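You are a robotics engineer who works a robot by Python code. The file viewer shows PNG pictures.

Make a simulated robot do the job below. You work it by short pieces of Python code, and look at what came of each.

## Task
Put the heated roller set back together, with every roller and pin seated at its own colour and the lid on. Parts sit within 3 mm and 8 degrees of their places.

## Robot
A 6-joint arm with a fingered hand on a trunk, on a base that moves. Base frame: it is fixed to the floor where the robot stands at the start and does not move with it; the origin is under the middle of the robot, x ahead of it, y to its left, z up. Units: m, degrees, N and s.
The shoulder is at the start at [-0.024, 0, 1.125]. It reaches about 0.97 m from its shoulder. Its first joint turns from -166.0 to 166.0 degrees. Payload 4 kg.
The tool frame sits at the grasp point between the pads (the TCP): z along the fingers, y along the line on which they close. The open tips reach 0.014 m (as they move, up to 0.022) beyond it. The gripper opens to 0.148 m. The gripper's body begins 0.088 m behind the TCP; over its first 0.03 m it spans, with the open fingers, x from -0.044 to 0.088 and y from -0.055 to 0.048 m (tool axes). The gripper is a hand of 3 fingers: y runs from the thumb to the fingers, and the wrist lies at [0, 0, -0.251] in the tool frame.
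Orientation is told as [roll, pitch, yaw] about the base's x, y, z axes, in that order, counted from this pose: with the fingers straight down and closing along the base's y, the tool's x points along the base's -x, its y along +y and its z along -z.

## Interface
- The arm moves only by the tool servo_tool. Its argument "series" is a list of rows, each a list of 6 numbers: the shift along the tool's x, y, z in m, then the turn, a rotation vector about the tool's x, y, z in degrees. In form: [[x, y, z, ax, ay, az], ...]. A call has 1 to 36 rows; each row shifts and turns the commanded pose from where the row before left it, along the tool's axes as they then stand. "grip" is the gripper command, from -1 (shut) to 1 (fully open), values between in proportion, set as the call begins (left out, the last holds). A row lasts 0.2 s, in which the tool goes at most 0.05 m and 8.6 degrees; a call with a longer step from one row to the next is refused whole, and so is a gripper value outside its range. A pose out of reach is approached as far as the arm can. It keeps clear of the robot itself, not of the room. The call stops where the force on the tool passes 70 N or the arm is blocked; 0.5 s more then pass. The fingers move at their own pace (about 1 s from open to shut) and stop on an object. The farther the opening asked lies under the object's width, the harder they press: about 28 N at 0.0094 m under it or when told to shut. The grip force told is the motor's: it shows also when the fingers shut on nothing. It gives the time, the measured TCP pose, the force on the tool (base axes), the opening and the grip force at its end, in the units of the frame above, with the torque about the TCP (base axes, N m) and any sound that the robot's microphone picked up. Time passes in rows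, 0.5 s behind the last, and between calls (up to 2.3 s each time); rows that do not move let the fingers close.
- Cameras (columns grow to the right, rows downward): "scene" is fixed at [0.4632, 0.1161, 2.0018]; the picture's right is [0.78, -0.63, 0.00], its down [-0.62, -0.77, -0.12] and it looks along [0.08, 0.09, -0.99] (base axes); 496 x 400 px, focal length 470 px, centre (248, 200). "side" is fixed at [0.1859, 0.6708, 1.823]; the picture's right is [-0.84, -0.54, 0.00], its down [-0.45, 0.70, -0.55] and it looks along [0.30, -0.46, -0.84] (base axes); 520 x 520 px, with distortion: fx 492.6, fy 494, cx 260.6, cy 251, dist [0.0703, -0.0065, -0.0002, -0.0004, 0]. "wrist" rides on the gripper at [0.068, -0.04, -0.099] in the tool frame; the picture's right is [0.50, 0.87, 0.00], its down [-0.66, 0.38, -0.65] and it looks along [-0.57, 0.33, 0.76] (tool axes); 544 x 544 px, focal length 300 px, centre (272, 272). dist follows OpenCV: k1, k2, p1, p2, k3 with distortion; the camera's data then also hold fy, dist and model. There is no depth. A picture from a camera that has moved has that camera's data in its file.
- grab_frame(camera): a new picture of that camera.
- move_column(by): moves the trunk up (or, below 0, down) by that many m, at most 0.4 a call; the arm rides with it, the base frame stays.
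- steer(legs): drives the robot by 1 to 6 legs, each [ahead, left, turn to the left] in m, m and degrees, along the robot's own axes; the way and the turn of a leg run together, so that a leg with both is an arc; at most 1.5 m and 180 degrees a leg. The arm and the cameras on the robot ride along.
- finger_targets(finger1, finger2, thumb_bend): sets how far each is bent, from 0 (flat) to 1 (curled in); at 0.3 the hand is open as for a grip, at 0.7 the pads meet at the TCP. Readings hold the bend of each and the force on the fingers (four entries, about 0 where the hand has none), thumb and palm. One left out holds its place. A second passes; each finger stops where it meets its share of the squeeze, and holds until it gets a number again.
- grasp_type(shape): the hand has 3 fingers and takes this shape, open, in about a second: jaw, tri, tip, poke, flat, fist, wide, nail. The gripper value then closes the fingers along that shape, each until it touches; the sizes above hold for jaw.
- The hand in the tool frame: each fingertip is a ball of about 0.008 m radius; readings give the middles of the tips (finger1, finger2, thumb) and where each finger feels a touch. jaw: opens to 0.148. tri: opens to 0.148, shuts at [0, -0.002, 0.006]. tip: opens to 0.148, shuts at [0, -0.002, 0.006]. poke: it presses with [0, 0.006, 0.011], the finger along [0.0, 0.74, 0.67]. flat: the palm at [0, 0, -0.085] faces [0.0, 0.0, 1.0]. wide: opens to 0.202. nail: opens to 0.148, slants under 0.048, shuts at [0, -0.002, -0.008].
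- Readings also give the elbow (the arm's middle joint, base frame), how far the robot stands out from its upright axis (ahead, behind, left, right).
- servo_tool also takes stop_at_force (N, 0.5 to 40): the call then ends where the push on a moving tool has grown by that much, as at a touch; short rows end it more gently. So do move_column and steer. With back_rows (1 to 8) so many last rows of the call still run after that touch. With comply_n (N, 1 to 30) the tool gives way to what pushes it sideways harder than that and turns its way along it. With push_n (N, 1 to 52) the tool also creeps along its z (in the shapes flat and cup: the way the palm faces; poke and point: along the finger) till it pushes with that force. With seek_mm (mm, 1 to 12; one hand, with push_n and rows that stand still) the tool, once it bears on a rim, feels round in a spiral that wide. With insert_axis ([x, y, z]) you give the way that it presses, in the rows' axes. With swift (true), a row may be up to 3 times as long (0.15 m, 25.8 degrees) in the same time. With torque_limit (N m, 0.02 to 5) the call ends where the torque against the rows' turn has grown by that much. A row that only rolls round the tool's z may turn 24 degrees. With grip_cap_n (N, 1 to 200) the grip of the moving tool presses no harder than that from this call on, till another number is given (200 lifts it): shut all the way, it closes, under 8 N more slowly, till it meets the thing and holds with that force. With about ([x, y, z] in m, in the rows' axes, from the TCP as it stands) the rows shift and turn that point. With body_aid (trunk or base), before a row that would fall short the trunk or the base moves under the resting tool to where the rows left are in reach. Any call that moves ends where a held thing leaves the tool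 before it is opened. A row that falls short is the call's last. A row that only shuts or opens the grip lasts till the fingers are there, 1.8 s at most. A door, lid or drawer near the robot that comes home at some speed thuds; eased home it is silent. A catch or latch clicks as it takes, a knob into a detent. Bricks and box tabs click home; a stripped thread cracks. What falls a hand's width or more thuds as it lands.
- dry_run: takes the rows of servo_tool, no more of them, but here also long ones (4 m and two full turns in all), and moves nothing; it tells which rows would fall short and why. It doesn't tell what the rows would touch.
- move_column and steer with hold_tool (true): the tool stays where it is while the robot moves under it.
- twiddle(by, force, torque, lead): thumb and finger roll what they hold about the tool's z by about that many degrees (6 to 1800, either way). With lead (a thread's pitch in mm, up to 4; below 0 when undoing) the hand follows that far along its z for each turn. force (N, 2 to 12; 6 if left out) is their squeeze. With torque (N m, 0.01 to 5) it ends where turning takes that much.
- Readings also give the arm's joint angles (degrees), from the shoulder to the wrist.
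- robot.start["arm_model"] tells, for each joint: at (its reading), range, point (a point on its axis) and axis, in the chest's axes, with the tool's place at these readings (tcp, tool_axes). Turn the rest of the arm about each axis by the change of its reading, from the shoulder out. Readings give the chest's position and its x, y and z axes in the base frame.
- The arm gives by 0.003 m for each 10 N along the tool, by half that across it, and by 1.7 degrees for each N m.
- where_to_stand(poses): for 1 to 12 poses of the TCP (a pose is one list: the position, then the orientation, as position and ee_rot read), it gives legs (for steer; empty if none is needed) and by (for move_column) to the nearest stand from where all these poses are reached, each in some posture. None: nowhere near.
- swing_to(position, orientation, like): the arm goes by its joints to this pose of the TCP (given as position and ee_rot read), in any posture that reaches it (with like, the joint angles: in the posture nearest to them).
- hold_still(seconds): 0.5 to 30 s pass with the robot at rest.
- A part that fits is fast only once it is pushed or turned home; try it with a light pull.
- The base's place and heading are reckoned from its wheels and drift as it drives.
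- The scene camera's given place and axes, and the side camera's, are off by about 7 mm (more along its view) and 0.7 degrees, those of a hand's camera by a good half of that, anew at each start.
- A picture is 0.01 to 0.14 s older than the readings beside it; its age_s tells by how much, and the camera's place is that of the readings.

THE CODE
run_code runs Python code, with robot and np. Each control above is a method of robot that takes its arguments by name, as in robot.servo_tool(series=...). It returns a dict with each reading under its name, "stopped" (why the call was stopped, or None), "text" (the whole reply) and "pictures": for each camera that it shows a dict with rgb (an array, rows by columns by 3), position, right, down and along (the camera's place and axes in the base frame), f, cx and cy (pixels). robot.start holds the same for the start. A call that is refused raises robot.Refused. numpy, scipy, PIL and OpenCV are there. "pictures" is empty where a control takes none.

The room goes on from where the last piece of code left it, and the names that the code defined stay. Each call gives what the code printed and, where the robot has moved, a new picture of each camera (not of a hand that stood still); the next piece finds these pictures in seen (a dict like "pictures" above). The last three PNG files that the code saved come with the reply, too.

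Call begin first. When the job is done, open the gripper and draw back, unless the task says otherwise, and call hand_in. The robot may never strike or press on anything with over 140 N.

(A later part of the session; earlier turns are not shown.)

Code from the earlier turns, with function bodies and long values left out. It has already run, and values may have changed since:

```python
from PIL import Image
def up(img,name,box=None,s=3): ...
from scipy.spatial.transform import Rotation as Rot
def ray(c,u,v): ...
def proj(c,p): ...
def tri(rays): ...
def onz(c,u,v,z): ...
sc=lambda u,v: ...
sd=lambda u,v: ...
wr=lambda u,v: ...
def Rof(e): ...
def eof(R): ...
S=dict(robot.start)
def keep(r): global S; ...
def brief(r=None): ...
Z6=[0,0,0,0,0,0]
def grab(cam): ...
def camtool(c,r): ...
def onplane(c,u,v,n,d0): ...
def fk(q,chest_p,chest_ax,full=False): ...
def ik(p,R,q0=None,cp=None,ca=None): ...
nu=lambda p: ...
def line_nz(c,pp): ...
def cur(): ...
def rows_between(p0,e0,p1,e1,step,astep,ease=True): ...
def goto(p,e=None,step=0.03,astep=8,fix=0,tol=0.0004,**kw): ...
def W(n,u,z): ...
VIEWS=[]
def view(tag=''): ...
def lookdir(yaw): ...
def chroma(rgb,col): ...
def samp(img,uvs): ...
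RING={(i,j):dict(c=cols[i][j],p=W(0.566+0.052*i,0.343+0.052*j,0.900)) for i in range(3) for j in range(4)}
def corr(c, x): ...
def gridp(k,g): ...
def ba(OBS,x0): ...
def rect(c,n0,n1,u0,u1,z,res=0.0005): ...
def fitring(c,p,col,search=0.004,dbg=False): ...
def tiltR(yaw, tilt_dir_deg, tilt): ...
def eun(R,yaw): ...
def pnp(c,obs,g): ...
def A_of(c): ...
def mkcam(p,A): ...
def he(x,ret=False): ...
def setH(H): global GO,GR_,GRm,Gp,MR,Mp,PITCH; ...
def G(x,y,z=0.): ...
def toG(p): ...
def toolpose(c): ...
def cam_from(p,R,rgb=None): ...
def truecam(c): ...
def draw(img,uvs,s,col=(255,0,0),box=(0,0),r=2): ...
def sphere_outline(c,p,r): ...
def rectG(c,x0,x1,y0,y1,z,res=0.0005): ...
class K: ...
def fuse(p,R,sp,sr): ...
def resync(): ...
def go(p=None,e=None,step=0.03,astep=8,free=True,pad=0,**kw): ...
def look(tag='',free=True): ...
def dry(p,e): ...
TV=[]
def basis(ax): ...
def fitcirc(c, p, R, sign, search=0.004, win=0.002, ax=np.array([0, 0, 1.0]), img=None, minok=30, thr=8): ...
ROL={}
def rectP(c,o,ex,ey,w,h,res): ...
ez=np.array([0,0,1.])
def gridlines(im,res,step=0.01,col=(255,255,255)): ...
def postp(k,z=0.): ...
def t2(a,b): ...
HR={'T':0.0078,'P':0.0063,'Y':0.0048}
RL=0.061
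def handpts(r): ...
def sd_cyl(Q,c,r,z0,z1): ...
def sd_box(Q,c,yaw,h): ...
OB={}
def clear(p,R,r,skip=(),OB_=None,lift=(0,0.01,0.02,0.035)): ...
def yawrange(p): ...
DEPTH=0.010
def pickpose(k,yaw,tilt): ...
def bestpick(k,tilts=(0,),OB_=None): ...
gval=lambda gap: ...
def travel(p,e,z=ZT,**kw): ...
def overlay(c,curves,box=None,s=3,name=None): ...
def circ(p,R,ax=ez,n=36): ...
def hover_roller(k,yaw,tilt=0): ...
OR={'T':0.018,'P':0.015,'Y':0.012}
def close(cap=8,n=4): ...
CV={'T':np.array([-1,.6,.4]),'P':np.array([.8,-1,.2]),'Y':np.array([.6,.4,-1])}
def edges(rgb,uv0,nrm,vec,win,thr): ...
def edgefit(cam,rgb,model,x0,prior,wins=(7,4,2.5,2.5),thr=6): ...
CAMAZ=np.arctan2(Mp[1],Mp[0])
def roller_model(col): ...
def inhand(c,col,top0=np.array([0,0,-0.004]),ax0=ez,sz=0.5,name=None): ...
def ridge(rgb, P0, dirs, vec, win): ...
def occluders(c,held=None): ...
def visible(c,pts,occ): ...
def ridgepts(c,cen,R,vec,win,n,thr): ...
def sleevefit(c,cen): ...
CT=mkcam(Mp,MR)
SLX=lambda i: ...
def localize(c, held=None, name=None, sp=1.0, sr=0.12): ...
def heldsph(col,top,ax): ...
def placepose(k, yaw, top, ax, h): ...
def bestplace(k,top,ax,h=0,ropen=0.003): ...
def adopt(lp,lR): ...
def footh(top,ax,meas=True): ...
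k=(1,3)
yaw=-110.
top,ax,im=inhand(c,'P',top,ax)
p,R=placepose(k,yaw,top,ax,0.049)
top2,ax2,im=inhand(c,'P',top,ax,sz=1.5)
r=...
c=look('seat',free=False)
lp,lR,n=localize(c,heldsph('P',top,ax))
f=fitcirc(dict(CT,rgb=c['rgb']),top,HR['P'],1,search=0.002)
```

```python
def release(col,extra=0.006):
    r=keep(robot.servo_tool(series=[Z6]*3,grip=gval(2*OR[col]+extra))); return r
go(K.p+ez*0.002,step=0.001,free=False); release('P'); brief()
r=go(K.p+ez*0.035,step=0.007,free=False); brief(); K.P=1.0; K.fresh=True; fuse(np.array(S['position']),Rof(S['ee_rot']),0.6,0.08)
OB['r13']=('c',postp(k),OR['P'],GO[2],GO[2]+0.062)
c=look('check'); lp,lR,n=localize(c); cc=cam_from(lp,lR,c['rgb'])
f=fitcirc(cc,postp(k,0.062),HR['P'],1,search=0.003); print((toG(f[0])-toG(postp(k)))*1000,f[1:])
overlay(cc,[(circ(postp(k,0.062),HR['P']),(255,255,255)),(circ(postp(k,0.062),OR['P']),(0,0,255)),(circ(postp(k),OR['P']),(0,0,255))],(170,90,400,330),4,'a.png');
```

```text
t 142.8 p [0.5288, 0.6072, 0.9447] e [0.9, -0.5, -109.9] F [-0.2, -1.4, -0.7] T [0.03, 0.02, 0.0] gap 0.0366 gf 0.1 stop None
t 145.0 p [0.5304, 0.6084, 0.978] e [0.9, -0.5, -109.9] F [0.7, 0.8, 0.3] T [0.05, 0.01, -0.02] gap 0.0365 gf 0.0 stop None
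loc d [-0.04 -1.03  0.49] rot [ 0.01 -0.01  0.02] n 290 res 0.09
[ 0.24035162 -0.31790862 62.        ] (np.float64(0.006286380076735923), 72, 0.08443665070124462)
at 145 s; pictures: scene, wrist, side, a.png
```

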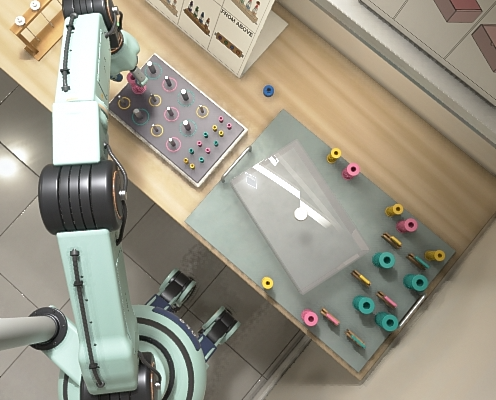

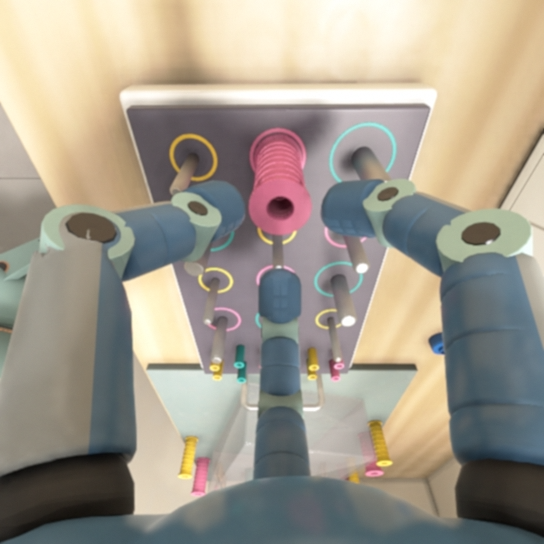

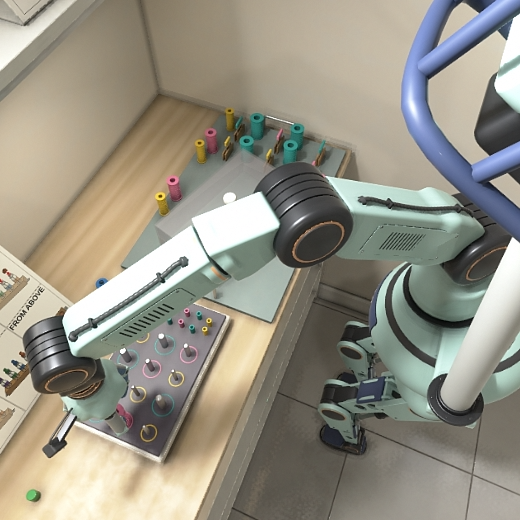

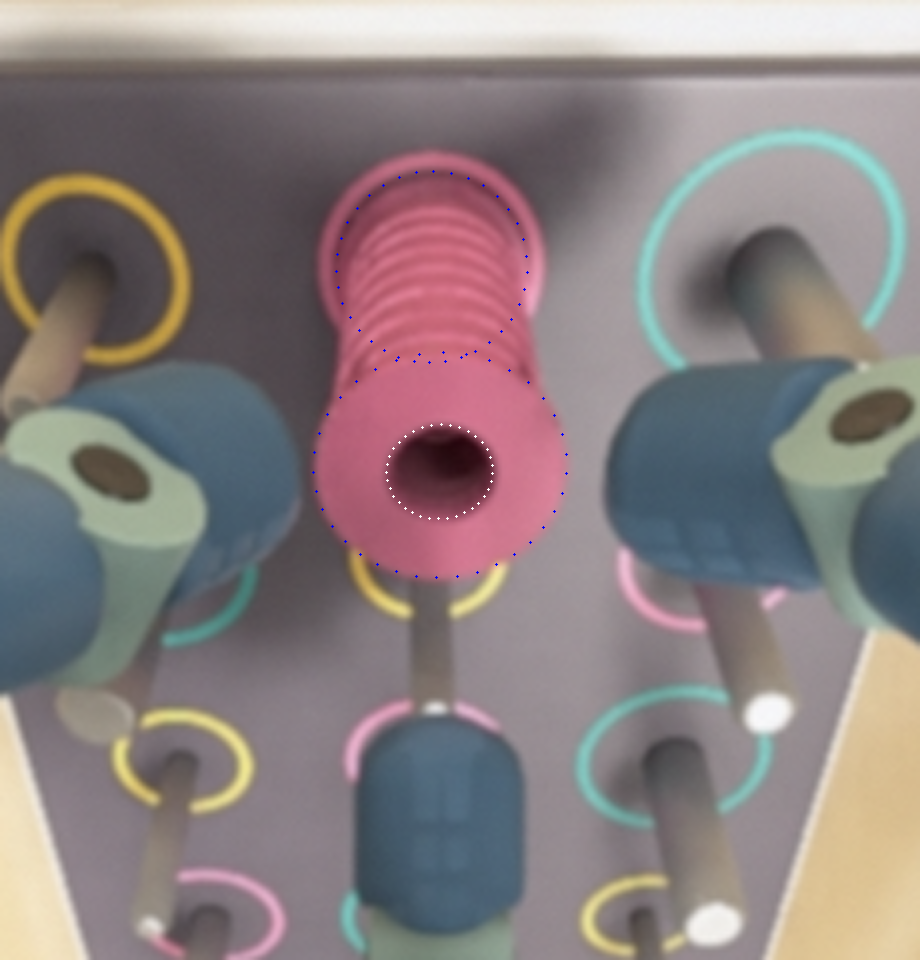

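```python
def standfit(c,p,col,L0=0.061):
    az=np.arctan2(*(c['position']-p)[[1,0]]); e1=np.array([np.cos(az),np.sin(az),0]);e2=np.cross(-ez,e1)
    def arcs(cn,R,ang):
        f=lambda a:cn+R*(np.outer(np.cos(a),e1)+np.outer(np.sin(a),e2)); return f(ang),f(ang+0.01)
    full=np.radians(np.arange(0,360,10.)); top=np.radians(np.r_[80:285:7.]); bot=np.radians(np.r_[-70:71:5.])
    def m(x):
        cn=p+np.array([x[0],x[1],0])/1000
        a1,b1=arcs(cn,x[3]/1000,full);a2,b2=arcs(cn,x[4]/1000,top);a3,b3=arcs(cn-ez*x[2]/1000,x[4]/1000,bot)
        return np.vstack([a1,a2,a3]),np.vstack([b1,b2,b3]),np.vstack([np.tile(-np.ones(3)/2,(len(a1),1)),np.tile(CV[col],(len(a2)+len(a3),1))])
    x,ok,res=edgefit(c,c['rgb'],m,[0,0,L0*1000,HR[col]*1000,OR[col]*1000],lambda x:np.array([0.01*(x[2]-61)]),wins=(4,3,2.5,2.5))
    return x,ok.sum(),np.median(np.abs(res))
for k_,vis in [('P3',[4,5,6]),('Y2',[5]),('Y3',[3,4,5]),('T3',[3,7,11]),('T4',[3,7,8,11]),('T1',[1,2,10]),('T2',[2,10]),('Y4',[7,11]),('P2',[8,10,1])]:
    for vi in vis:
        c=TV[vi]; c=cam_from(c['tp'],c['tR'],c['rgb']); x,n,rs=standfit(c,ROL[k_],k_[0]); d=c['position']-ROL[k_]
        print(k_,vi,x.round(2),n,rs.round(2),'view angle',np.degrees(np.arctan2(np.linalg.norm(d[:2]),d[2])).round(0))
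print('tray corner',nu(tri([ray(TV[2],1200-1088,56),ray(TV[9],213,800-544),ray(TV[10],940-544,808-544),ray(TV[8],1213-1088,249)])[0]))
```

```text
P3 4 [ 0.11  0.35 60.9   5.88 14.93] 95 0.07 view angle 51.0
P3 5 [-1.1  -0.3  60.14  5.81 14.94] 95 0.05 view angle 39.0
P3 6 [ 0.12  0.29 59.44  6.33 15.17] 95 0.1 view angle 20.0
Y2 5 [-0.43 -0.07 60.1   4.23 11.99] 95 0.06 view angle 41.0
Y3 3 [ 0.1   0.49 60.5   4.01 11.57] 95 0.08 view angle 53.0
Y3 4 [-0.06 -0.51 60.37  4.28 11.78] 95 0.11 view angle 40.0
Y3 5 [-1.38  0.06 60.31  4.32 11.78] 95 0.09 view angle 45.0
T3 3 [-0.54  0.55 58.91  7.54 18.17] 95 0.11 view angle 38.0
T3 7 [-0.04  0.7  60.04  7.95 17.9 ] 95 0.11 view angle 25.0
T3 11 [-0.24  0.17 60.01  7.7  17.83] 90 0.17 view angle 33.0
T4 3 [-0.35  0.49 59.81  7.61 17.96] 93 0.13 view angle 43.0
T4 7 [ 0.23  0.73 60.74  7.82 17.64] 95 0.08 view angle 40.0
T4 8 [ 0.37 -1.3  60.95  7.83 17.72] 95 0.13 view angle 41.0
T4 11 [ 0.26  0.32 60.03  7.82 17.86] 81 0.07 view angle 37.0
T1 1 [-0.28  0.61 59.8   7.72 17.99] 95 0.14 view angle 45.0
T1 2 [-0.79 -0.04 58.28  7.59 18.24] 93 0.14 view angle 37.0
T1 10 [ 0.36  0.01 61.    7.83 17.64] 95 0.1 view angle 26.0
T2 2 [-0.73  0.16 59.94  7.7  17.73] 95 0.1 view angle 41.0
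T2 10 [ 0.22  0.17 61.21  7.9  17.61] 95 0.12 view angle 32.0
Y4 7 [ 0.32  1.13 60.02  4.46 11.96] 95 0.06 view angle 39.0
Y4 11 [ 0.3   0.41 59.72  4.72 11.9 ] 95 0.1 view angle 26.0
P2 8 [-0.74 -1.22 60.5   6.4  15.06] 82 0.18 view angle 35.0
P2 10 [ 0.8   0.36 59.93  5.84 15.3 ] 90 0.1 view angle 45.0
P2 1 [-0.27  0.62 59.58  6.23 15.15] 95 0.1 view angle 23.0
tray corner [ 0.4511 -0.3397  0.859 ]
at 145 s; pictures: none, as the robot has not moved
```

```python
rays=[ray(cc,*proj(cc,f[0])[0])]; CK=[cc]
go(postp(k,0.125),step=0.02)
for yaw,off in [(-20.,0.03),(70.,0.03)]:
    go(postp(k,0.125)-off*lookdir(yaw),yaw); c=look('check'); lp,lR,n=localize(c); cc=cam_from(lp,lR,c['rgb']); CK.append(cc)
    f=fitcirc(cc,postp(k,0.061),HR['P'],1,search=0.003); print((toG(f[0])-toG(postp(k)))*1000,f[1:]); rays.append(ray(cc,*proj(cc,f[0])[0]))
p,e=tri(rays); print((toG(p)-toG(postp(k)))*1000,np.array(e)*1000)
Image.fromarray(np.hstack([overlay(cc,[(circ(p,HR['P']),(255,255,255)),(circ(p,OR['P']),(0,0,255)),(circ(p-ez*0.06,OR['P']),(0,0,255))],(220,110,350,280),4) for cc in CK])).save('a.png')
```

```text
loc d [ 0.29 -0.27 -0.11] rot [ 0.01 -0.14  0.02] n 276 res 0.08
[ 0.71533541 -0.31332746 61.        ] (np.float64(0.0061405395320370355), 72, 0.03136862007191876)
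loc d [ 0.07 -0.67  0.23] rot [-0.03  0.09  0.01] n 224 res 0.09
[ 0.16136533  0.12419079 61.        ] (np.float64(0.006164112315341912), 72, 0.07528426091279261)
[ 0.20489958 -0.37556563 61.82822148] [0.05378811 0.05140418 0.03409901]
at 153 s; pictures: scene, wrist, side, a.png
```

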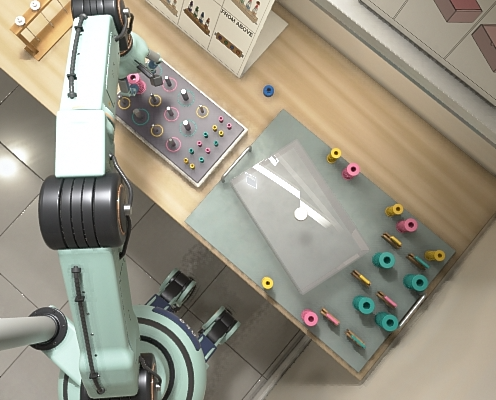

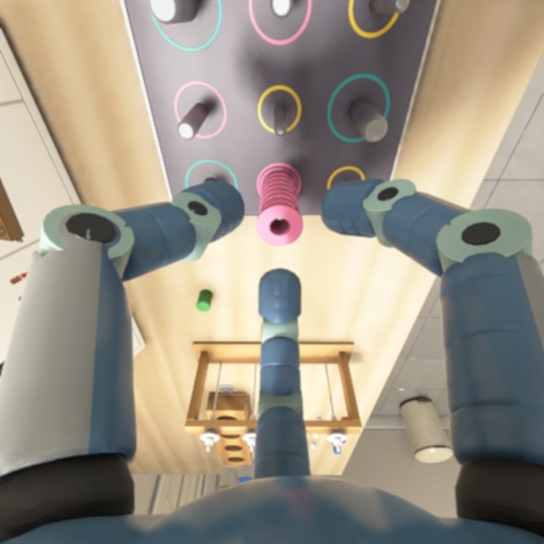

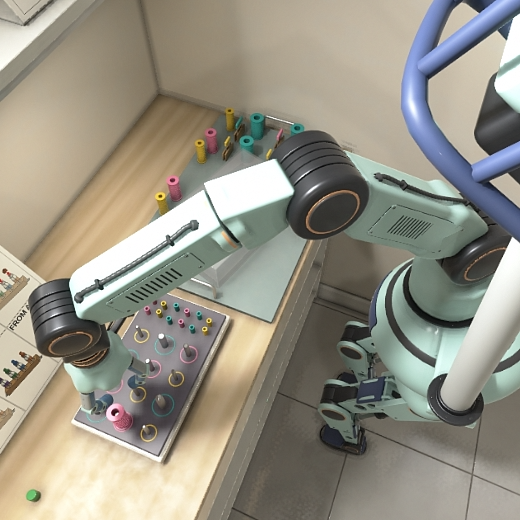

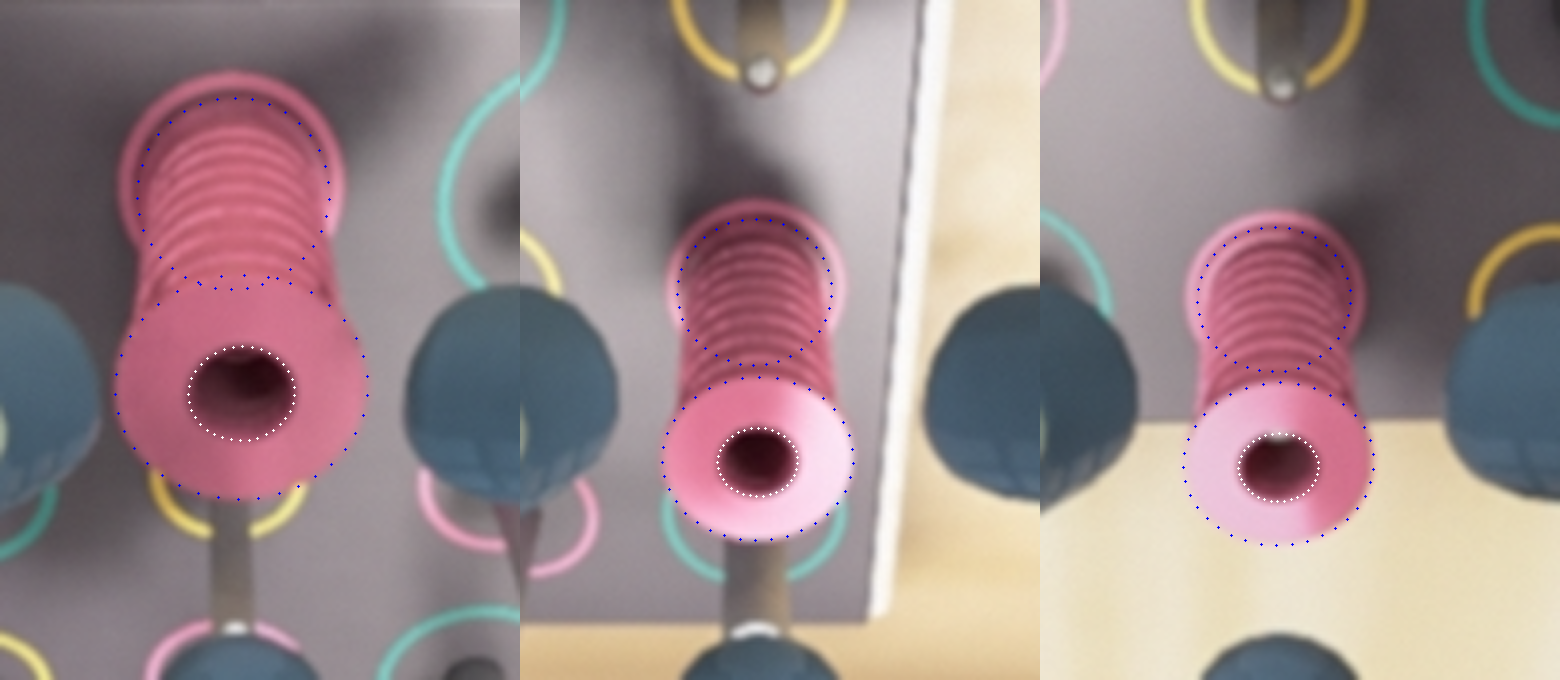

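```python
RL=0.0605; SEAT=0.0013
ORDER=[('T1',(2,3)),('Y1',(0,3)),('Y2',(1,2)),('P2',(2,2)),('T3',(0,2)),('P3',(1,1)),('T4',(2,1)),('Y3',(0,1)),('T2',(1,0)),('Y4',(2,0)),('P4',(0,0))]
save=dict(OB)
for src,k in ORDER:
    assert RING[k]['c']==src[0]
    print(src,k,bestplace(k,np.array([0,0,-0.004]),ez,SEAT)[:3])
    OB['r%d%d'%k]=('c',postp(k),OR[src[0]],GO[2],GO[2]+0.062)
OB.clear();OB.update(save)
def pick(k,yaw,tilt=0,depth=None,extra=0.008):
    global DEPTH
    DEPTH=depth or 0.010; col=k[0]
    p,R=pickpose(k,yaw,tilt); e=eun(R,yaw); cl=clear(p,R,OR[col]+0.008+extra/2,(k,)); print('pick',k,'clear',cl); assert cl[0]>0.003
    r=travel(p,e,grip=gval(2*OR[col]+extra)); assert not r['stopped']
    r=go(p+ez*0.026,step=0.02); assert not r['stopped']
    for it in range(3):
        c=look('pick'); f=fitcirc(c,ROL[k],HR[col],1,search=0.004); assert abs(f[1]-HR[col])<0.0007 and f[3]<0.25,f
        ROL[k]=f[0]; p,R=pickpose(k,yaw,tilt); d=(p-K.p)[:2]; print(' hover err',(d*1000).round(1))
        if np.linalg.norm(d)<0.0012: break
        go([p[0],p[1],K.p[2]],free=False)
    r=go(p,step=0.005,stop_at_force=5,free=False); assert not r['stopped']
    top0=R.T@(ROL[k]-p); ax0=R.T@(-ez)
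    c=look('pre'); f=fitcirc(c,ROL[k],HR[col],1,search=0.004); d=f[0]-ROL[k]; print(' pre err',(d*1000).round(1),S['wrist_force'])
    if np.linalg.norm(d)>0.0012: go(K.p+d*0.8,free=False)
    r=close(8); print(' gap',r['finger_gap'],r['finger forces'],r['mean force']); assert r['finger_gap']>2*OR[col]-0.011
    r=go(K.p+ez*0.02,step=0.005,free=False); assert not r['stopped']
    r=go([K.p[0],K.p[1],1.0],step=0.02); assert not r['stopped']
    del OB[k]
    c=look('held'); top,ax,im=inhand(c,col,top0,ax0); return top,ax,im
def hoverpost(k,top,ax,yaw):
    col=RING[k]['c']
    p,R=placepose(k,yaw,top,ax,0.066); r=travel(p,eun(R,yaw)); assert not r['stopped']
    r=go(p,step=0.02); assert not r['stopped']
    for it,h in enumerate([0.055,0.051,0.049,0.049,0.049,0.049]):
        c=look('place'); top,ax,im=inhand(c,col,top,ax); lp,lR,n=localize(c,heldsph(col,top,ax)); assert n>60
        err=(toG(lp+lR@(top+ax*RL))-toG(postp(k)))*1000; tl=np.degrees(np.arccos(-(lR@ax)[2])); print(' foot',err.round(2),'tilt',tl.round(2))
        adopt(lp,lR)
        if it>0 and np.linalg.norm(err[:2])<0.55 and tl<0.8 and err[2]<53: break
        if tl>0.5 and it<2 or tl>0.8: p,R=placepose(k,yaw,top,ax,h)
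        else: R=lR; p=postp(k,h)-R@(top+ax*RL)
        go(p,eun(R,yaw),step=0.004,free=False)
    else: raise RuntimeError('not converged')
    return top,ax,im
def insert(k,top,ax,fseat=5,hmin=None):
    col=RING[k]['c']; z=lambda h:K.p+ez*(h-footh(top,ax,False)[2]/1000)
    r=go(z(0.038),step=0.002,free=False,stop_at_force=4); print(' in',r['wrist_force'],footh(top,ax).round(1)); assert not r['stopped']
    r=go(z(0.005),step=0.004,free=False,stop_at_force=6); print(' down',r['wrist_force'],footh(top,ax).round(1)); assert not r['stopped']
    z0=K.p[2]; p0=K.p.copy()
    r=go(z(0.0),step=0.001,free=False,pad=2); print(' touch',r['mean force'],footh(top,ax).round(1))
    for i in range(6):
        if r['mean force'][2]>fseat: break
        r=go(K.p-ez*0.001,step=0.0005,free=False,pad=2); print(' press',r['mean force'],footh(top,ax).round(1))
    go(K.p+ez*max(0,-footh(top,ax,False)[2]/1000+0.0005),step=0.001,free=False)
def finish(k,extra=0.006):
    col=RING[k]['c']; release(col,extra); print(' released',S['wrist_force'],S['finger forces'])
    r=go(K.p+ez*0.035,step=0.007,free=False); K.P=1.0; K.fresh=True; fuse(np.array(S['position']),Rof(S['ee_rot']),0.6,0.08)
    OB['r%d%d'%k]=('c',postp(k),OR[col],GO[2],GO[2]+0.062)
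    c=look('check'); lp,lR,n=localize(c); cc=cam_from(lp,lR,c['rgb'])
    f=fitcirc(cc,postp(k,0.0618),HR[col],1,search=0.003); print(' seated top',((toG(f[0])-toG(postp(k)))*1000).round(2),f[1:])
    return overlay(cc,[(circ(postp(k,0.0618),HR[col]),(255,255,255)),(circ(postp(k,0.0618),OR[col]),(0,0,255)),(circ(postp(k),OR[col]),(0,0,255))],(200,110,370,310),3)
```

```text
T1 (2, 3) [((0.019, 'r13'), -145.0), ((0.019, 'r13'), -25.0), ((0.019, 'r13'), 95.0)]
Y1 (0, 3) [((0.0194, 'r13'), -75.0), ((0.0194, 'r13'), 45.0), ((0.0192, 'post02'), -80.0)]
Y2 (1, 2) [((0.0154, 'post11'), -120.0), ((0.0154, 'post11'), 0.0), ((0.0148, 'post11'), -115.0)]
P2 (2, 2) [((0.0114, 'r13'), -120.0), ((0.0114, 'r13'), 0.0), ((0.0103, 'r12'), -115.0)]
T3 (0, 2) [((0.0096, 'r13'), -85.0), ((0.0096, 'r13'), 35.0), ((0.0089, 'r12'), -105.0)]
P3 (1, 1) [((0.0116, 'r22'), -100.0), ((0.0116, 'r22'), 20.0), ((0.0114, 'r22'), -90.0)]
T4 (2, 1) [((0.0112, 'r12'), -125.0), ((0.0112, 'r12'), -5.0), ((0.0103, 'r11'), -120.0)]
Y3 (0, 1) [((0.0109, 'r02'), -95.0), ((0.0109, 'r02'), 25.0), ((0.01, 'r11'), -100.0)]
T2 (1, 0) [((0.0114, 'r01'), -120.0), ((0.0114, 'r01'), 0.0), ((0.0113, 'r21'), -115.0)]
Y4 (2, 0) [((0.01, 'r21'), -125.0), ((0.01, 'r21'), -5.0), ((0.0079, 'r10'), -120.0)]
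P4 (0, 0) [((0.0114, 'r11'), -90.0), ((0.0114, 'r11'), 30.0), ((0.0103, 'r01'), -85.0)]
at 153 s; pictures: none, as the robot has not moved
```

```python
top,ax,im1=pick('T1',-20.)
k=(2,3); top,ax,im2=hoverpost(k,top,ax,-25.)
Image.fromarray(np.hstack([im1,im2])).save('a.png')
```

```text
pick T1 clear (0.0104, 'T2')
 hover err [0.9 0.8]
 pre err [-1.4 -1.   0. ] [-0.4, 0.1, 0.8]
 gap 0.0287 [6.1, 7.1, 0.0, 0.1, 6.8, 0.1] [0.02, 0.05, -0.25]
inhand top [ 0.52  0.45 -4.  ] bot [ 1.54  0.24 56.5 ] tilt [ 1.  -0.2] R [ 8.03 17.83] n 36 29 25 res 0.14
inhand top [ 2.1  -0.99 -7.36] bot [ 2.9  -0.33 53.13] tilt [0.8 0.6] R [ 7.7 16.9] n 36 31 31 res 0.19
loc d [ 0.11  0.48 -0.61] rot [0.02 0.   0.1 ] n 257 res 0.06
 foot [-1.95  0.02 68.98] tilt 0.83
inhand top [ 2.13 -0.98 -7.42] bot [ 2.93 -0.44 53.07] tilt [0.8 0.5] R [ 7.71 16.92] n 36 31 31 res 0.17
loc d [-0.85 -0.16 -0.32] rot [-0.05  0.03  0.16] n 251 res 0.07
 foot [-1.21 -0.21 54.72] tilt 0.22
inhand top [ 2.41 -1.01 -7.44] bot [ 2.71 -0.57 53.06] tilt [0.3 0.4] R [ 7.69 16.91] n 36 31 31 res 0.21
loc d [ 0.16 -0.1  -0.4 ] rot [ 0.    0.01 -0.01] n 247 res 0.07
 foot [ 0.22 -0.47 50.39] tilt 0.56
at 178 s; pictures: scene, wrist, side, a.png
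```

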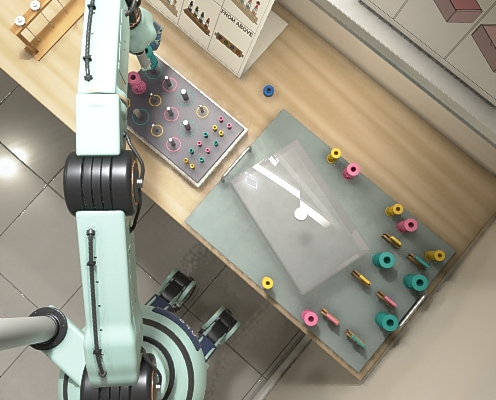

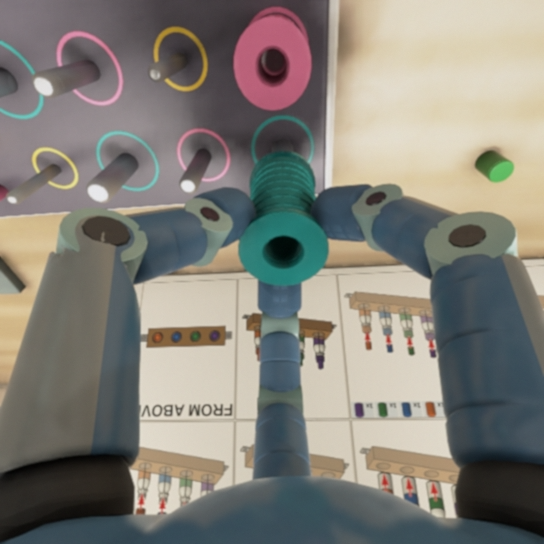

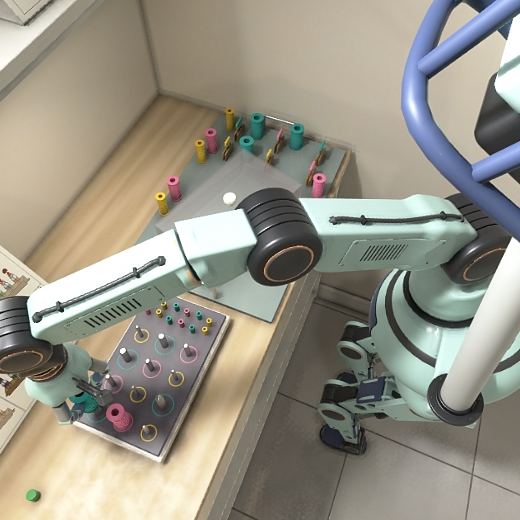

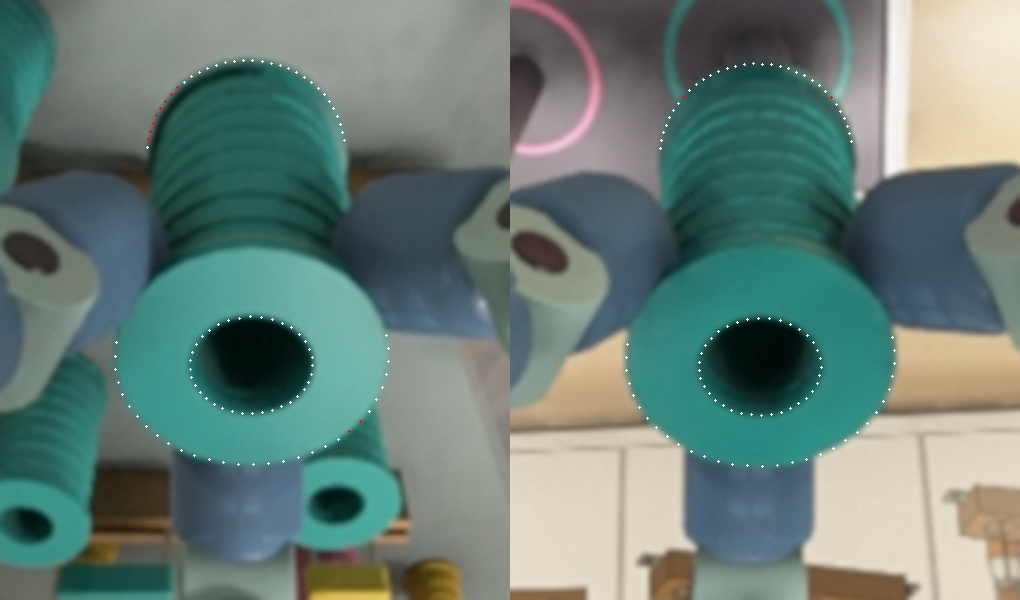

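```python
def roller_model(col,z):
    def arcs(c,ax,R,ang):
        e1=np.array([np.cos(CAMAZ),np.sin(CAMAZ),0]);e1=e1-ax*(e1@ax);e1/=np.linalg.norm(e1);e2=np.cross(ax,e1)
        f=lambda a:c+R*(np.outer(np.cos(a),e1)+np.outer(np.sin(a),e2)); return f(ang),f(ang+0.01)
    full=np.radians(np.arange(0,360,10.)); top=np.radians(np.r_[75:290:7.]); bot=np.radians(np.r_[-80:81:5.])
    def m(x):
        c=np.array([x[0]/1000,x[1]/1000,z]); ax=np.array([x[3],x[4],1000.]);ax/=np.linalg.norm(ax)
        a1,b1=arcs(c,ax,x[5]/1000,full);a2,b2=arcs(c,ax,x[6]/1000,top);a3,b3=arcs(c+ax*RL,ax,x[2]/1000,bot)
        V=np.vstack([np.tile(-np.ones(3)/2,(len(a1),1)),np.tile(CV[col],(len(a2)+len(a3),1))])
        return np.vstack([a1,a2,a3]),np.vstack([b1,b2,b3]),V
    return m
def inhand(c,col,top0=np.array([0,0,-0.004]),ax0=ez,name=None):
    m=roller_model(col,top0[2]); x0=np.r_[top0[:2]*1000,OR[col]*1000-0.3,ax0[:2]/ax0[2]*1000,HR[col]*1000,OR[col]*1000]
    pr=lambda x:np.tile([(x[2]-x0[2])*0.6],10)
    x,ok,res=edgefit(CT,c['rgb'],m,x0,pr)
    ax=np.array([x[3],x[4],1000.]);ax/=np.linalg.norm(ax); top=np.array([x[0]/1000,x[1]/1000,top0[2]])
    print(' inhand top',(top*1000).round(2),'bot',((top+ax*RL)*1000).round(2),'tilt',np.degrees(ax[:2]).round(1),'R',x[[5,6,2]].round(2),'n',ok[:36].sum(),ok[36:67].sum(),ok[67:].sum(),'res',np.median(np.abs(res)).round(2))
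    cc=dict(CT,rgb=c['rgb']); A=m(x)[0]
    im=overlay(cc,[(A[ok],(255,255,255)),(A[~ok],(255,0,0))] if (~ok).any() else [(A,(255,255,255))],(200,130,370,330),3,name)
    return top,ax,im
for v in VIEWS[-6:]: top,ax,im=inhand(v,'T',np.array([0,0,-0.004]),ez)
def align(k,top,ax,yaw,hs=(0.055,0.051,0.049,0.049,0.049,0.049)):
    col=RING[k]['c']
    for it,h in enumerate(hs):
        c=look('place'); top,ax,im=inhand(c,col,top,ax); lp,lR,n=localize(c,heldsph(col,top,ax)); assert n>60
        err=(toG(lp+lR@(top+ax*RL))-toG(postp(k)))*1000; tl=np.degrees(np.arccos(-(lR@ax)[2])); print(' foot',err.round(2),'tilt',tl.round(2))
        adopt(lp,lR)
        if it>0 and np.linalg.norm(err[:2])<0.55 and tl<1.0 and err[2]<53: break
        if tl>0.5 and it<1 or tl>1.0: p,R=placepose(k,yaw,top,ax,h)
        else: R=lR; p=postp(k,h)-R@(top+ax*RL)
        go(p,eun(R,yaw),step=0.004,free=False)
    else: raise RuntimeError('not converged')
    return top,ax,im
def hoverpost(k,top,ax,yaw):
    p,R=placepose(k,yaw,top,ax,0.066); r=travel(p,eun(R,yaw)); assert not r['stopped']
    r=go(p,step=0.02); assert not r['stopped']
    return align(k,top,ax,yaw)
top,ax,im=align(k,top,ax,-25.,(0.049,)*5); Image.fromarray(im).save('a.png')
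```

```text
inhand top [ 0.88  0.34 -4.  ] bot [ 5.11 -2.93 56.26] tilt [ 4.  -3.1] R [ 6.95 17.83 15.1 ] n 3 4 10 res 0.12
 inhand top [ 1.38 -1.71 -4.  ] bot [ 1.1  -1.73 56.5 ] tilt [-0.3 -0. ] R [ 7.9  17.83 17.63] n 36 31 23 res 0.1
 inhand top [ 0.52  0.45 -4.  ] bot [ 1.51  0.24 56.49] tilt [ 0.9 -0.2] R [ 8.03 17.81 17.85] n 36 29 25 res 0.14
 inhand top [-0.07  0.44 -4.  ] bot [ 1.74  0.46 56.47] tilt [1.7 0. ] R [ 8.05 17.58 17.23] n 36 31 31 res 0.17
 inhand top [-0.08  0.47 -4.  ] bot [ 1.77  0.34 56.47] tilt [ 1.8 -0.1] R [ 8.07 17.61 17.24] n 36 31 31 res 0.17
 inhand top [ 0.2   0.44 -4.  ] bot [ 1.37  0.32 56.49] tilt [ 1.1 -0.1] R [ 8.04 17.6  17.37] n 36 31 31 res 0.18
 inhand top [ 0.2   0.44 -4.  ] bot [ 1.44  0.3  56.49] tilt [ 1.2 -0.1] R [ 8.05 17.6  17.32] n 36 31 31 res 0.17
loc d [ 0.03  0.01 -0.03] rot [-0.01  0.01 -0.  ] n 248 res 0.07
 foot [ 1.79 -0.57 46.94] tilt 1.01
 inhand top [ 0.2   0.42 -4.  ] bot [ 1.52  0.3  56.49] tilt [ 1.2 -0.1] R [ 8.05 17.61 17.27] n 36 31 31 res 0.15
loc d [ 0.17 -1.16  0.42] rot [-0.08 -0.1  -0.21] n 244 res 0.05
 foot [-0.25 -1.12 49.45] tilt 0.16
 inhand top [ 0.21  0.43 -4.  ] bot [ 1.48  0.35 56.49] tilt [ 1.2 -0.1] R [ 8.04 17.6  17.31] n 36 31 31 res 0.19
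loc d [0.03 1.09 0.33] rot [-0.03 -0.01  0.01] n 243 res 0.07
 foot [ 0.3   1.05 49.33] tilt 0.22
 inhand top [ 0.22  0.44 -4.  ] bot [ 1.52  0.31 56.49] tilt [ 1.2 -0.1] R [ 8.05 17.61 17.32] n 36 31 29 res 0.19
loc d [0.79 0.49 0.13] rot [ 0.   -0.02  0.  ] n 243 res 0.07
 foot [ 0.82  0.32 49.13] tilt 0.2
 inhand top [ 0.2   0.43 -4.  ] bot [ 1.47  0.39 56.49] tilt [ 1.2 -0. ] R [ 8.06 17.61 17.29] n 36 31 31 res 0.17
loc d [-0.98 -0.09 -0.43] rot [-0.01  0.    0.  ] n 243 res 0.07
 foot [-0.89  0.12 48.57] tilt 0.25
Traceback (most recent call last):
  File "code43", line 39, in <module>
    top,ax,im=align(k,top,ax,-25.,(0.049,)*5); Image.fromarray(im).save('a.png')
              ~~~~~^^^^^^^^^^^^^^^^^^^^^^^^^^
  File "code43", line 33, in align
    else: raise RuntimeError('not converged')
          ^^^^^^^^^^^^^^^^^^^^^^^^^^^^^^^^^^^
RuntimeError: not converged
at 181 s; pictures: scene, wrist, side
```

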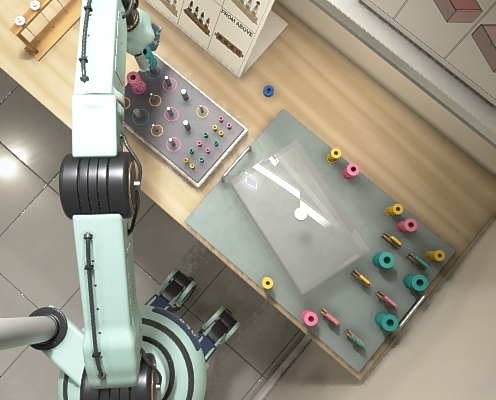

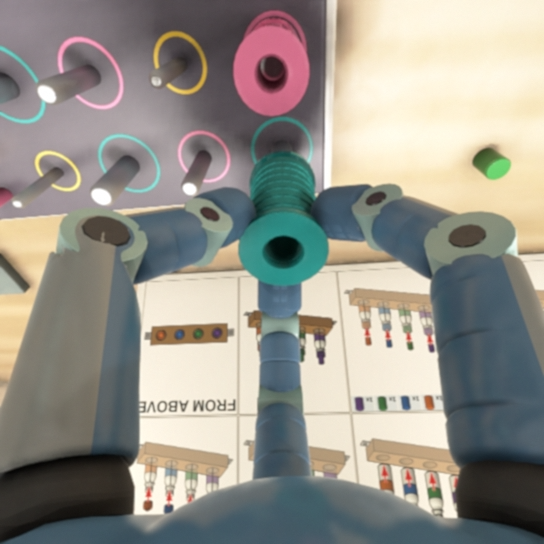

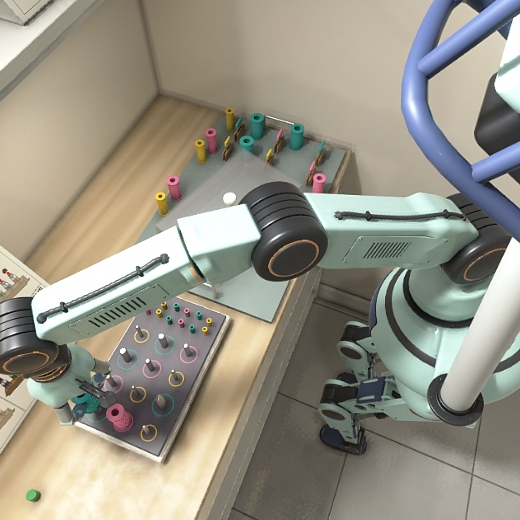

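```python
import io, contextlib
def quiet(f,*a,**k):
    with contextlib.redirect_stdout(io.StringIO()): return f(*a,**k)
go(K.p+ez*0.006,step=0.003,free=False)
def meas():
    c=look('t'); lp,lR,n=quiet(localize,c,heldsph('T',top,ax)); return toG(lp)*1000,lR,toG(np.array(S['position']))*1000,toG(c['raw']['position']-Rof(K.e)@Gp)*1000
m0=meas(); cm=np.zeros(3); LOG=[]
for d in [(0,0,0),(0,0,0),(0.5,0,0),(0.5,0,0),(0.5,0,0),(0.5,0,0),(-0.5,0,0),(-0.5,0,0),(-0.5,0,0),(-0.5,0,0),(0,0.5,0),(0,0.5,0),(0,0.5,0),(0,-0.5,0),(0,-0.5,0),(0,-0.5,0),(0,0,1),(0,0,1),(0,0,-1),(0,0,-1),(0,0,0)]:
    go(K.p+GR_@np.array(d)/1000,free=False); cm+=d; m=meas()
    print(cm,'true',(m[0]-m0[0]).round(2),'err',(m[0]-m0[0]-cm).round(2),'rot',Rot.from_matrix(m[1]@m0[1].T).as_rotvec(degrees=True).round(2),'read-true',(m[2]-m[0]).round(1),'cam-true',(m[3]-m[0]).round(1),S['joint angles'])
```

```text
[0. 0. 0.] true [-0.09 -0.12 -0.11] err [-0.09 -0.12 -0.11] rot [-0.    0.01  0.  ] read-true [-0.2  0.2 -1.2] cam-true [ 0.6 -1.4  0.8] [-42.7, 52.3, 0.0, 45.6, -6.8, 76.2, -10.2]
[0. 0. 0.] true [-0.09 -0.11 -0.13] err [-0.09 -0.11 -0.13] rot [-0.    0.01  0.  ] read-true [-0.2  0.2 -1.2] cam-true [ 0.6 -1.4  0.8] [-42.7, 52.3, 0.0, 45.6, -6.8, 76.2, -10.2]
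[0.5 0.  0. ] true [-0.07 -0.1  -0.13] err [-0.57 -0.1  -0.13] rot [-0.    0.02  0.  ] read-true [-0.2  0.2 -1.2] cam-true [ 0.6 -1.3  0.8] [-42.7, 52.3, 0.0, 45.6, -6.8, 76.2, -10.2]
[1. 0. 0.] true [0.8  0.62 0.89] err [-0.2   0.62  0.89] rot [ 0.01  0.   -0.01] read-true [-0.  -0.1  0.2] cam-true [ 0.8 -0.3 -0.2] [-42.7, 52.5, 0.0, 44.9, -6.7, 76.6, -10.2]
[1.5 0.  0. ] true [0.72 0.56 0.75] err [-0.78  0.56  0.75] rot [-0.01  0.01 -0.  ] read-true [-0.  -0.1  0.2] cam-true [ 0.8 -0.3 -0.2] [-42.7, 52.5, 0.0, 44.9, -6.7, 76.6, -10.2]
[2. 0. 0.] true [2.08 0.5  0.6 ] err [0.08 0.5  0.6 ] rot [0. 0. 0.] read-true [0.6 1.1 0.6] cam-true [ 0.6 -0.4  0.6] [-42.6, 52.8, 0.0, 44.4, -6.7, 76.9, -10.3]
[1.5 0.  0. ] true [2.07 0.47 0.61] err [0.57 0.47 0.61] rot [0. 0. 0.] read-true [0.5 1.1 0.7] cam-true [ 0.5 -0.4  0.5] [-42.6, 52.8, 0.0, 44.4, -6.7, 76.9, -10.3]
[1. 0. 0.] true [0.62 0.54 0.46] err [-0.38  0.54  0.46] rot [-0.01 -0.    0.  ] read-true [ 0.4 -0.3 -0.4] cam-true [-1.5  0.3 -0.5] [-42.7, 52.5, 0.0, 45.0, -6.8, 76.6, -10.2]
[0.5 0.  0. ] true [-0.66  0.6   0.22] err [-1.16  0.6   0.22] rot [-0.01  0.02  0.  ] read-true [ 0.4 -0.3  0.2] cam-true [0.1 0.  0.4] [-42.8, 52.3, 0.0, 45.5, -6.8, 76.3, -10.1]
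[0. 0. 0.] true [-0.61  0.68  0.28] err [-0.61  0.68  0.28] rot [-0.    0.01  0.  ] read-true [ 0.5 -0.3  0.1] cam-true [ 0.2 -0.1  0.5] [-42.8, 52.3, 0.0, 45.5, -6.8, 76.3, -10.1]
[0.  0.5 0. ] true [-0.63  0.7   0.3 ] err [-0.63  0.2   0.3 ] rot [-0.  0. -0.] read-true [ 0.5 -0.4  0.2] cam-true [ 0.2 -0.1  0.5] [-42.8, 52.3, 0.0, 45.5, -6.8, 76.3, -10.1]
[0. 1. 0.] true [-0.62  0.71  0.27] err [-0.62 -0.29  0.27] rot [-0.01  0.   -0.  ] read-true [ 0.5 -0.4  0.1] cam-true [ 0.2 -0.1  0.5] [-42.8, 52.3, 0.0, 45.5, -6.8, 76.3, -10.1]
[0.  1.5 0. ] true [0.17 1.41 0.26] err [ 0.17 -0.09  0.26] rot [-0. -0. -0.] read-true [-0.3 -0.1  0.1] cam-true [-1.1 -0.  -0.7] [-42.8, 52.6, 0.0, 44.9, -6.8, 76.6, -10.1]
[0. 1. 0.] true [0.14 1.35 0.22] err [0.14 0.35 0.22] rot [ 0. -0.  0.] read-true [-0.3 -0.1  0.2] cam-true [-1.2 -0.  -0.7] [-42.8, 52.6, 0.0, 44.9, -6.8, 76.6, -10.1]
[0.  0.5 0. ] true [-0.63  0.67 -0.07] err [-0.63  0.17 -0.07] rot [-0.01  0.01  0.01] read-true [ 0.8 -0.4 -0.5] cam-true [-0.8  0.5  0.2] [-42.8, 52.3, 0.0, 45.5, -6.8, 76.3, -10.1]
[0. 0. 0.] true [-0.57  0.66  0.03] err [-0.57  0.66  0.03] rot [0.   0.01 0.  ] read-true [ 0.8 -0.3 -0.5] cam-true [-0.9  0.5  0.2] [-42.8, 52.3, 0.0, 45.5, -6.8, 76.3, -10.1]
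[0. 0. 1.] true [-0.14  0.28  1.37] err [-0.14  0.28  0.37] rot [ 0.01  0.01 -0.01] read-true [-0.4 -0.1 -0.7] cam-true [-0.  -0.3 -0.2] [-42.7, 52.3, 0.0, 45.3, -6.7, 76.5, -10.1]
[0. 0. 2.] true [-0.18  0.42  2.29] err [-0.18  0.42  0.29] rot [ 0.01 -0.01  0.  ] read-true [0.6 0.  0.7] cam-true [-0.3 -0.2 -0.9] [-42.7, 52.3, 0.0, 45.2, -6.7, 76.6, -10.2]
[0. 0. 1.] true [-0.22  0.39  1.24] err [-0.22  0.39  0.24] rot [0.01 0.   0.  ] read-true [-0.6 -0.3  0.5] cam-true [ 0.2 -0.4  0. ] [-42.7, 52.3, 0.0, 45.3, -6.8, 76.5, -10.1]
[0. 0. 0.] true [-0.16  0.39  1.15] err [-0.16  0.39  1.15] rot [-0.  0. -0.] read-true [-0.7 -0.3  0.6] cam-true [ 0.1 -0.5  0.1] [-42.7, 52.3, 0.0, 45.3, -6.8, 76.5, -10.1]
[0. 0. 0.] true [-0.15  0.4   1.17] err [-0.15  0.4   1.17] rot [-0.  0.  0.] read-true [-0.6 -0.4  0.6] cam-true [ 0.1 -0.5  0.2] [-42.7, 52.3, 0.0, 45.3, -6.8, 76.5, -10.1]
at 191 s; pictures: scene, wrist, side
```

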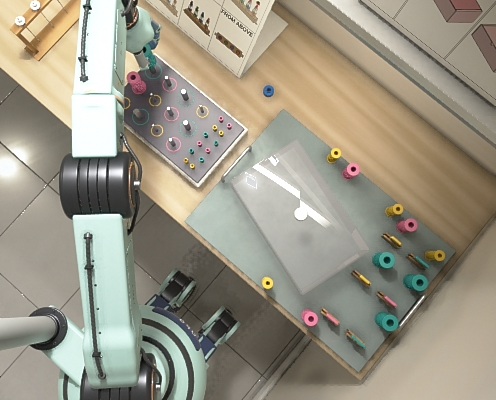

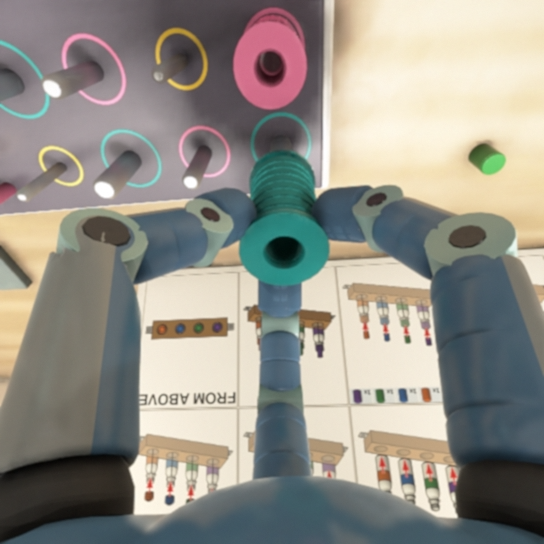

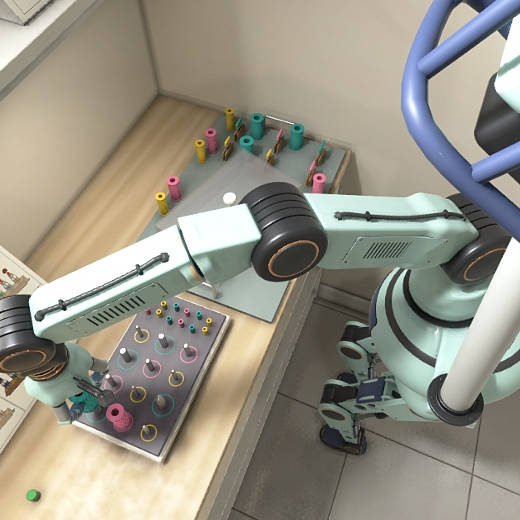

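```python
cm=np.zeros(3); go(K.p+ez*0.004,free=False); m0=meas()
sg=1
for d in [(0,0),(0,0),(0.3,0),(0.3,0),(0.3,0),(0.3,0),(0,0.3),(0,0.3),(0,0.3),(-0.6,0),(-0.6,0),(0,-0.45),(0,-0.45),(0,0)]:
    d=np.array([*d,3.0*sg]); sg=-sg
    go(K.p+GR_@d/1000,free=False); cm+=d; m=meas()
    print(cm.round(2),'true',(m[0]-m0[0]).round(2),'err',(m[0]-m0[0]-cm).round(2),'rot',Rot.from_matrix(m[1]@m0[1].T).as_rotvec(degrees=True).round(2))
```

```text
[0. 0. 3.] true [0.17 0.11 2.33] err [ 0.17  0.11 -0.67] rot [ 0.02 -0.02  0.  ]
[0. 0. 0.] true [-0.26 -0.21 -0.67] err [-0.26 -0.21 -0.67] rot [-0.02 -0.01 -0.  ]
[0.3 0.  3. ] true [ 0.02 -0.07  2.92] err [-0.28 -0.07 -0.08] rot [-0.   -0.02 -0.01]
[0.6 0.  0. ] true [ 0.05 -0.02  0.16] err [-0.55 -0.02  0.16] rot [-0.03 -0.    0.  ]
[0.9 0.  3. ] true [ 0.69 -0.84  2.98] err [-0.21 -0.84 -0.02] rot [-0.01 -0.   -0.01]
[1.2 0.  0. ] true [ 0.77 -0.8  -0.39] err [-0.43 -0.8  -0.39] rot [-0.04  0.   -0.01]
[1.2 0.3 3. ] true [ 0.85 -0.84  2.69] err [-0.35 -1.14 -0.31] rot [-0.01  0.01 -0.01]
[1.2 0.6 0. ] true [ 0.9   0.66 -0.17] err [-0.3   0.06 -0.17] rot [-0.02  0.    0.01]
[1.2 0.9 3. ] true [0.85 0.58 3.44] err [-0.35 -0.32  0.44] rot [-0.04 -0.01 -0.  ]
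[0.6 0.9 0. ] true [1.05 0.74 0.27] err [ 0.45 -0.16  0.27] rot [-0.03 -0.01 -0.  ]
[0.  0.9 3. ] true [0.21 1.35 3.16] err [0.21 0.45 0.16] rot [-0.03 -0.02 -0.  ]
[0.   0.45 0.  ] true [0.25 0.22 0.63] err [ 0.25 -0.23  0.63] rot [-0.02 -0.01 -0.02]
[ 0. -0.  3.] true [ 0.69 -0.27  3.39] err [ 0.69 -0.27  0.39] rot [-0.02  0.   -0.  ]
[ 0. -0.  0.] true [ 0.8  -0.21  0.1 ] err [ 0.8  -0.21  0.1 ] rot [-0.03  0.   -0.  ]
at 199 s; pictures: scene, wrist, side
```

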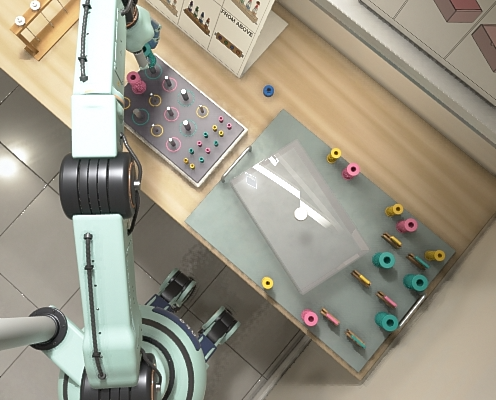

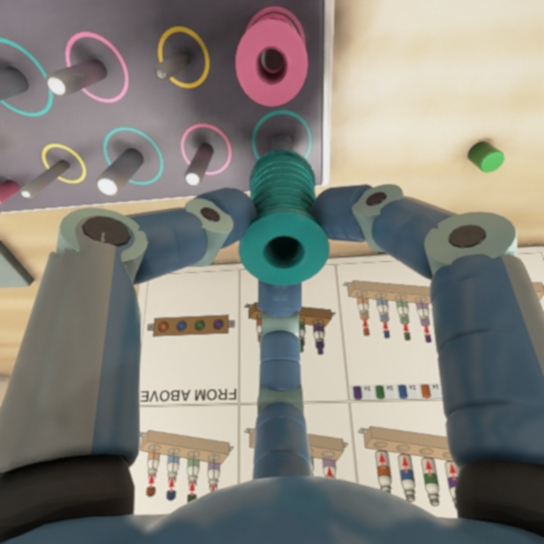

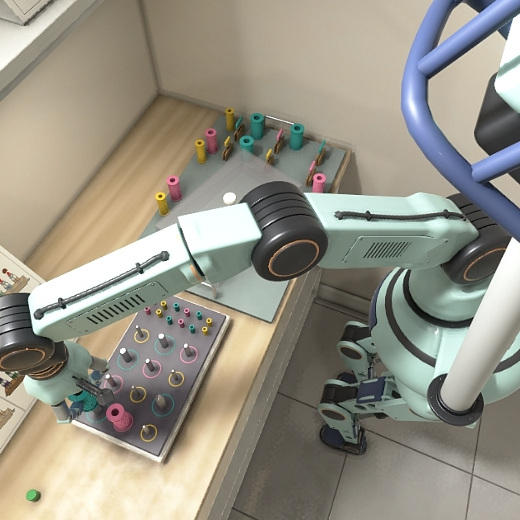

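```python
def align(k,top,ax,yaw,hs=(0.057,0.053,0.050,0.0485,0.050,0.0485,0.050),tol=0.85):
    col=RING[k]['c']; gains=[1,0.7,0.5,0.4,0.35,0.35,0.35,0.35]
    for it,h in enumerate(hs):
        c=look('place'); top,ax,im=quiet(inhand,c,col,top,ax) if it else inhand(c,col,top,ax); lp,lR,n=quiet(localize,c,heldsph(col,top,ax)); assert n>60
        err=(toG(lp+lR@(top+ax*RL))-toG(postp(k)))*1000; tl=np.degrees(np.arccos(-(lR@ax)[2])); print(' foot',err.round(2),'tilt',tl.round(2),'n',n)
        adopt(K.p+gains[it]*(lp-K.p),lR); est=(toG(K.p+lR@(top+ax*RL))-toG(postp(k)))*1000
        if it>1 and np.linalg.norm(err[:2])<tol and np.linalg.norm(est[:2])<0.5 and tl<1.1 and err[2]<54.5: break
        if tl>0.5 and it<1 or tl>1.1: p,R=placepose(k,yaw,top,ax,h)
        else: R=lR; p=postp(k,h)-R@(top+ax*RL)
        go(p,eun(R,yaw),step=0.004,free=False)
    else: raise RuntimeError('not converged')
    return top,ax,im
top,ax,im=align(k,top,ax,-25.,(0.055,0.052,0.05,0.049,0.05,0.049))
insert(k,top,ax,fseat=9); im2=finish(k); Image.fromarray(np.hstack([im,im2])).save('a.png')
```

```text
inhand top [ 0.29  0.64 -4.  ] bot [ 1.95 -0.02 56.47] tilt [ 1.6 -0.6] R [ 8.01 17.58 17.32] n 36 31 30 res 0.17
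 foot [ 0.41 -0.29 58.8 ] tilt 0.53 n 253
 foot [-0.84 -0.74 55.32] tilt 0.02 n 248
 foot [-0.36  0.77 51.98] tilt 0.15 n 243
 foot [ 0.25  0.23 49.4 ] tilt 0.05 n 243
 in [-1.1, -0.4, -0.2] [53.  81.  36.7]
 down [-0.9, -2.3, -0.7] [54.  80.7  4.7]
 touch [-0.69, -0.16, 2.31] [53.7 80.7  0.2]
 press [0.17, -0.03, 3.81] [53.8 80.7  0.1]
 press [-0.26, -0.87, 6.58] [53.9 80.5  0. ]
 press [-0.24, -0.76, 8.53] [53.7 80.8 -0.2]
 press [-0.19, -0.4, 7.59] [53.8 80.6 -0.2]
 press [-0.01, -0.16, 9.94] [52.6 79.9 -0.9]
 released [-0.1, 0.1, 0.7] [0.0, 0.1, 0.1, 0.0, 0.0, 0.0]
loc d [ 0.29 -0.05 -0.67] rot [-0.   -0.01  0.01] n 173 res 0.09
 seated top [ 0.06  0.68 61.8 ] (np.float64(0.00786712273389972), 72, 0.08145282208644833)
at 222 s; pictures: scene, wrist, side, a.png
```

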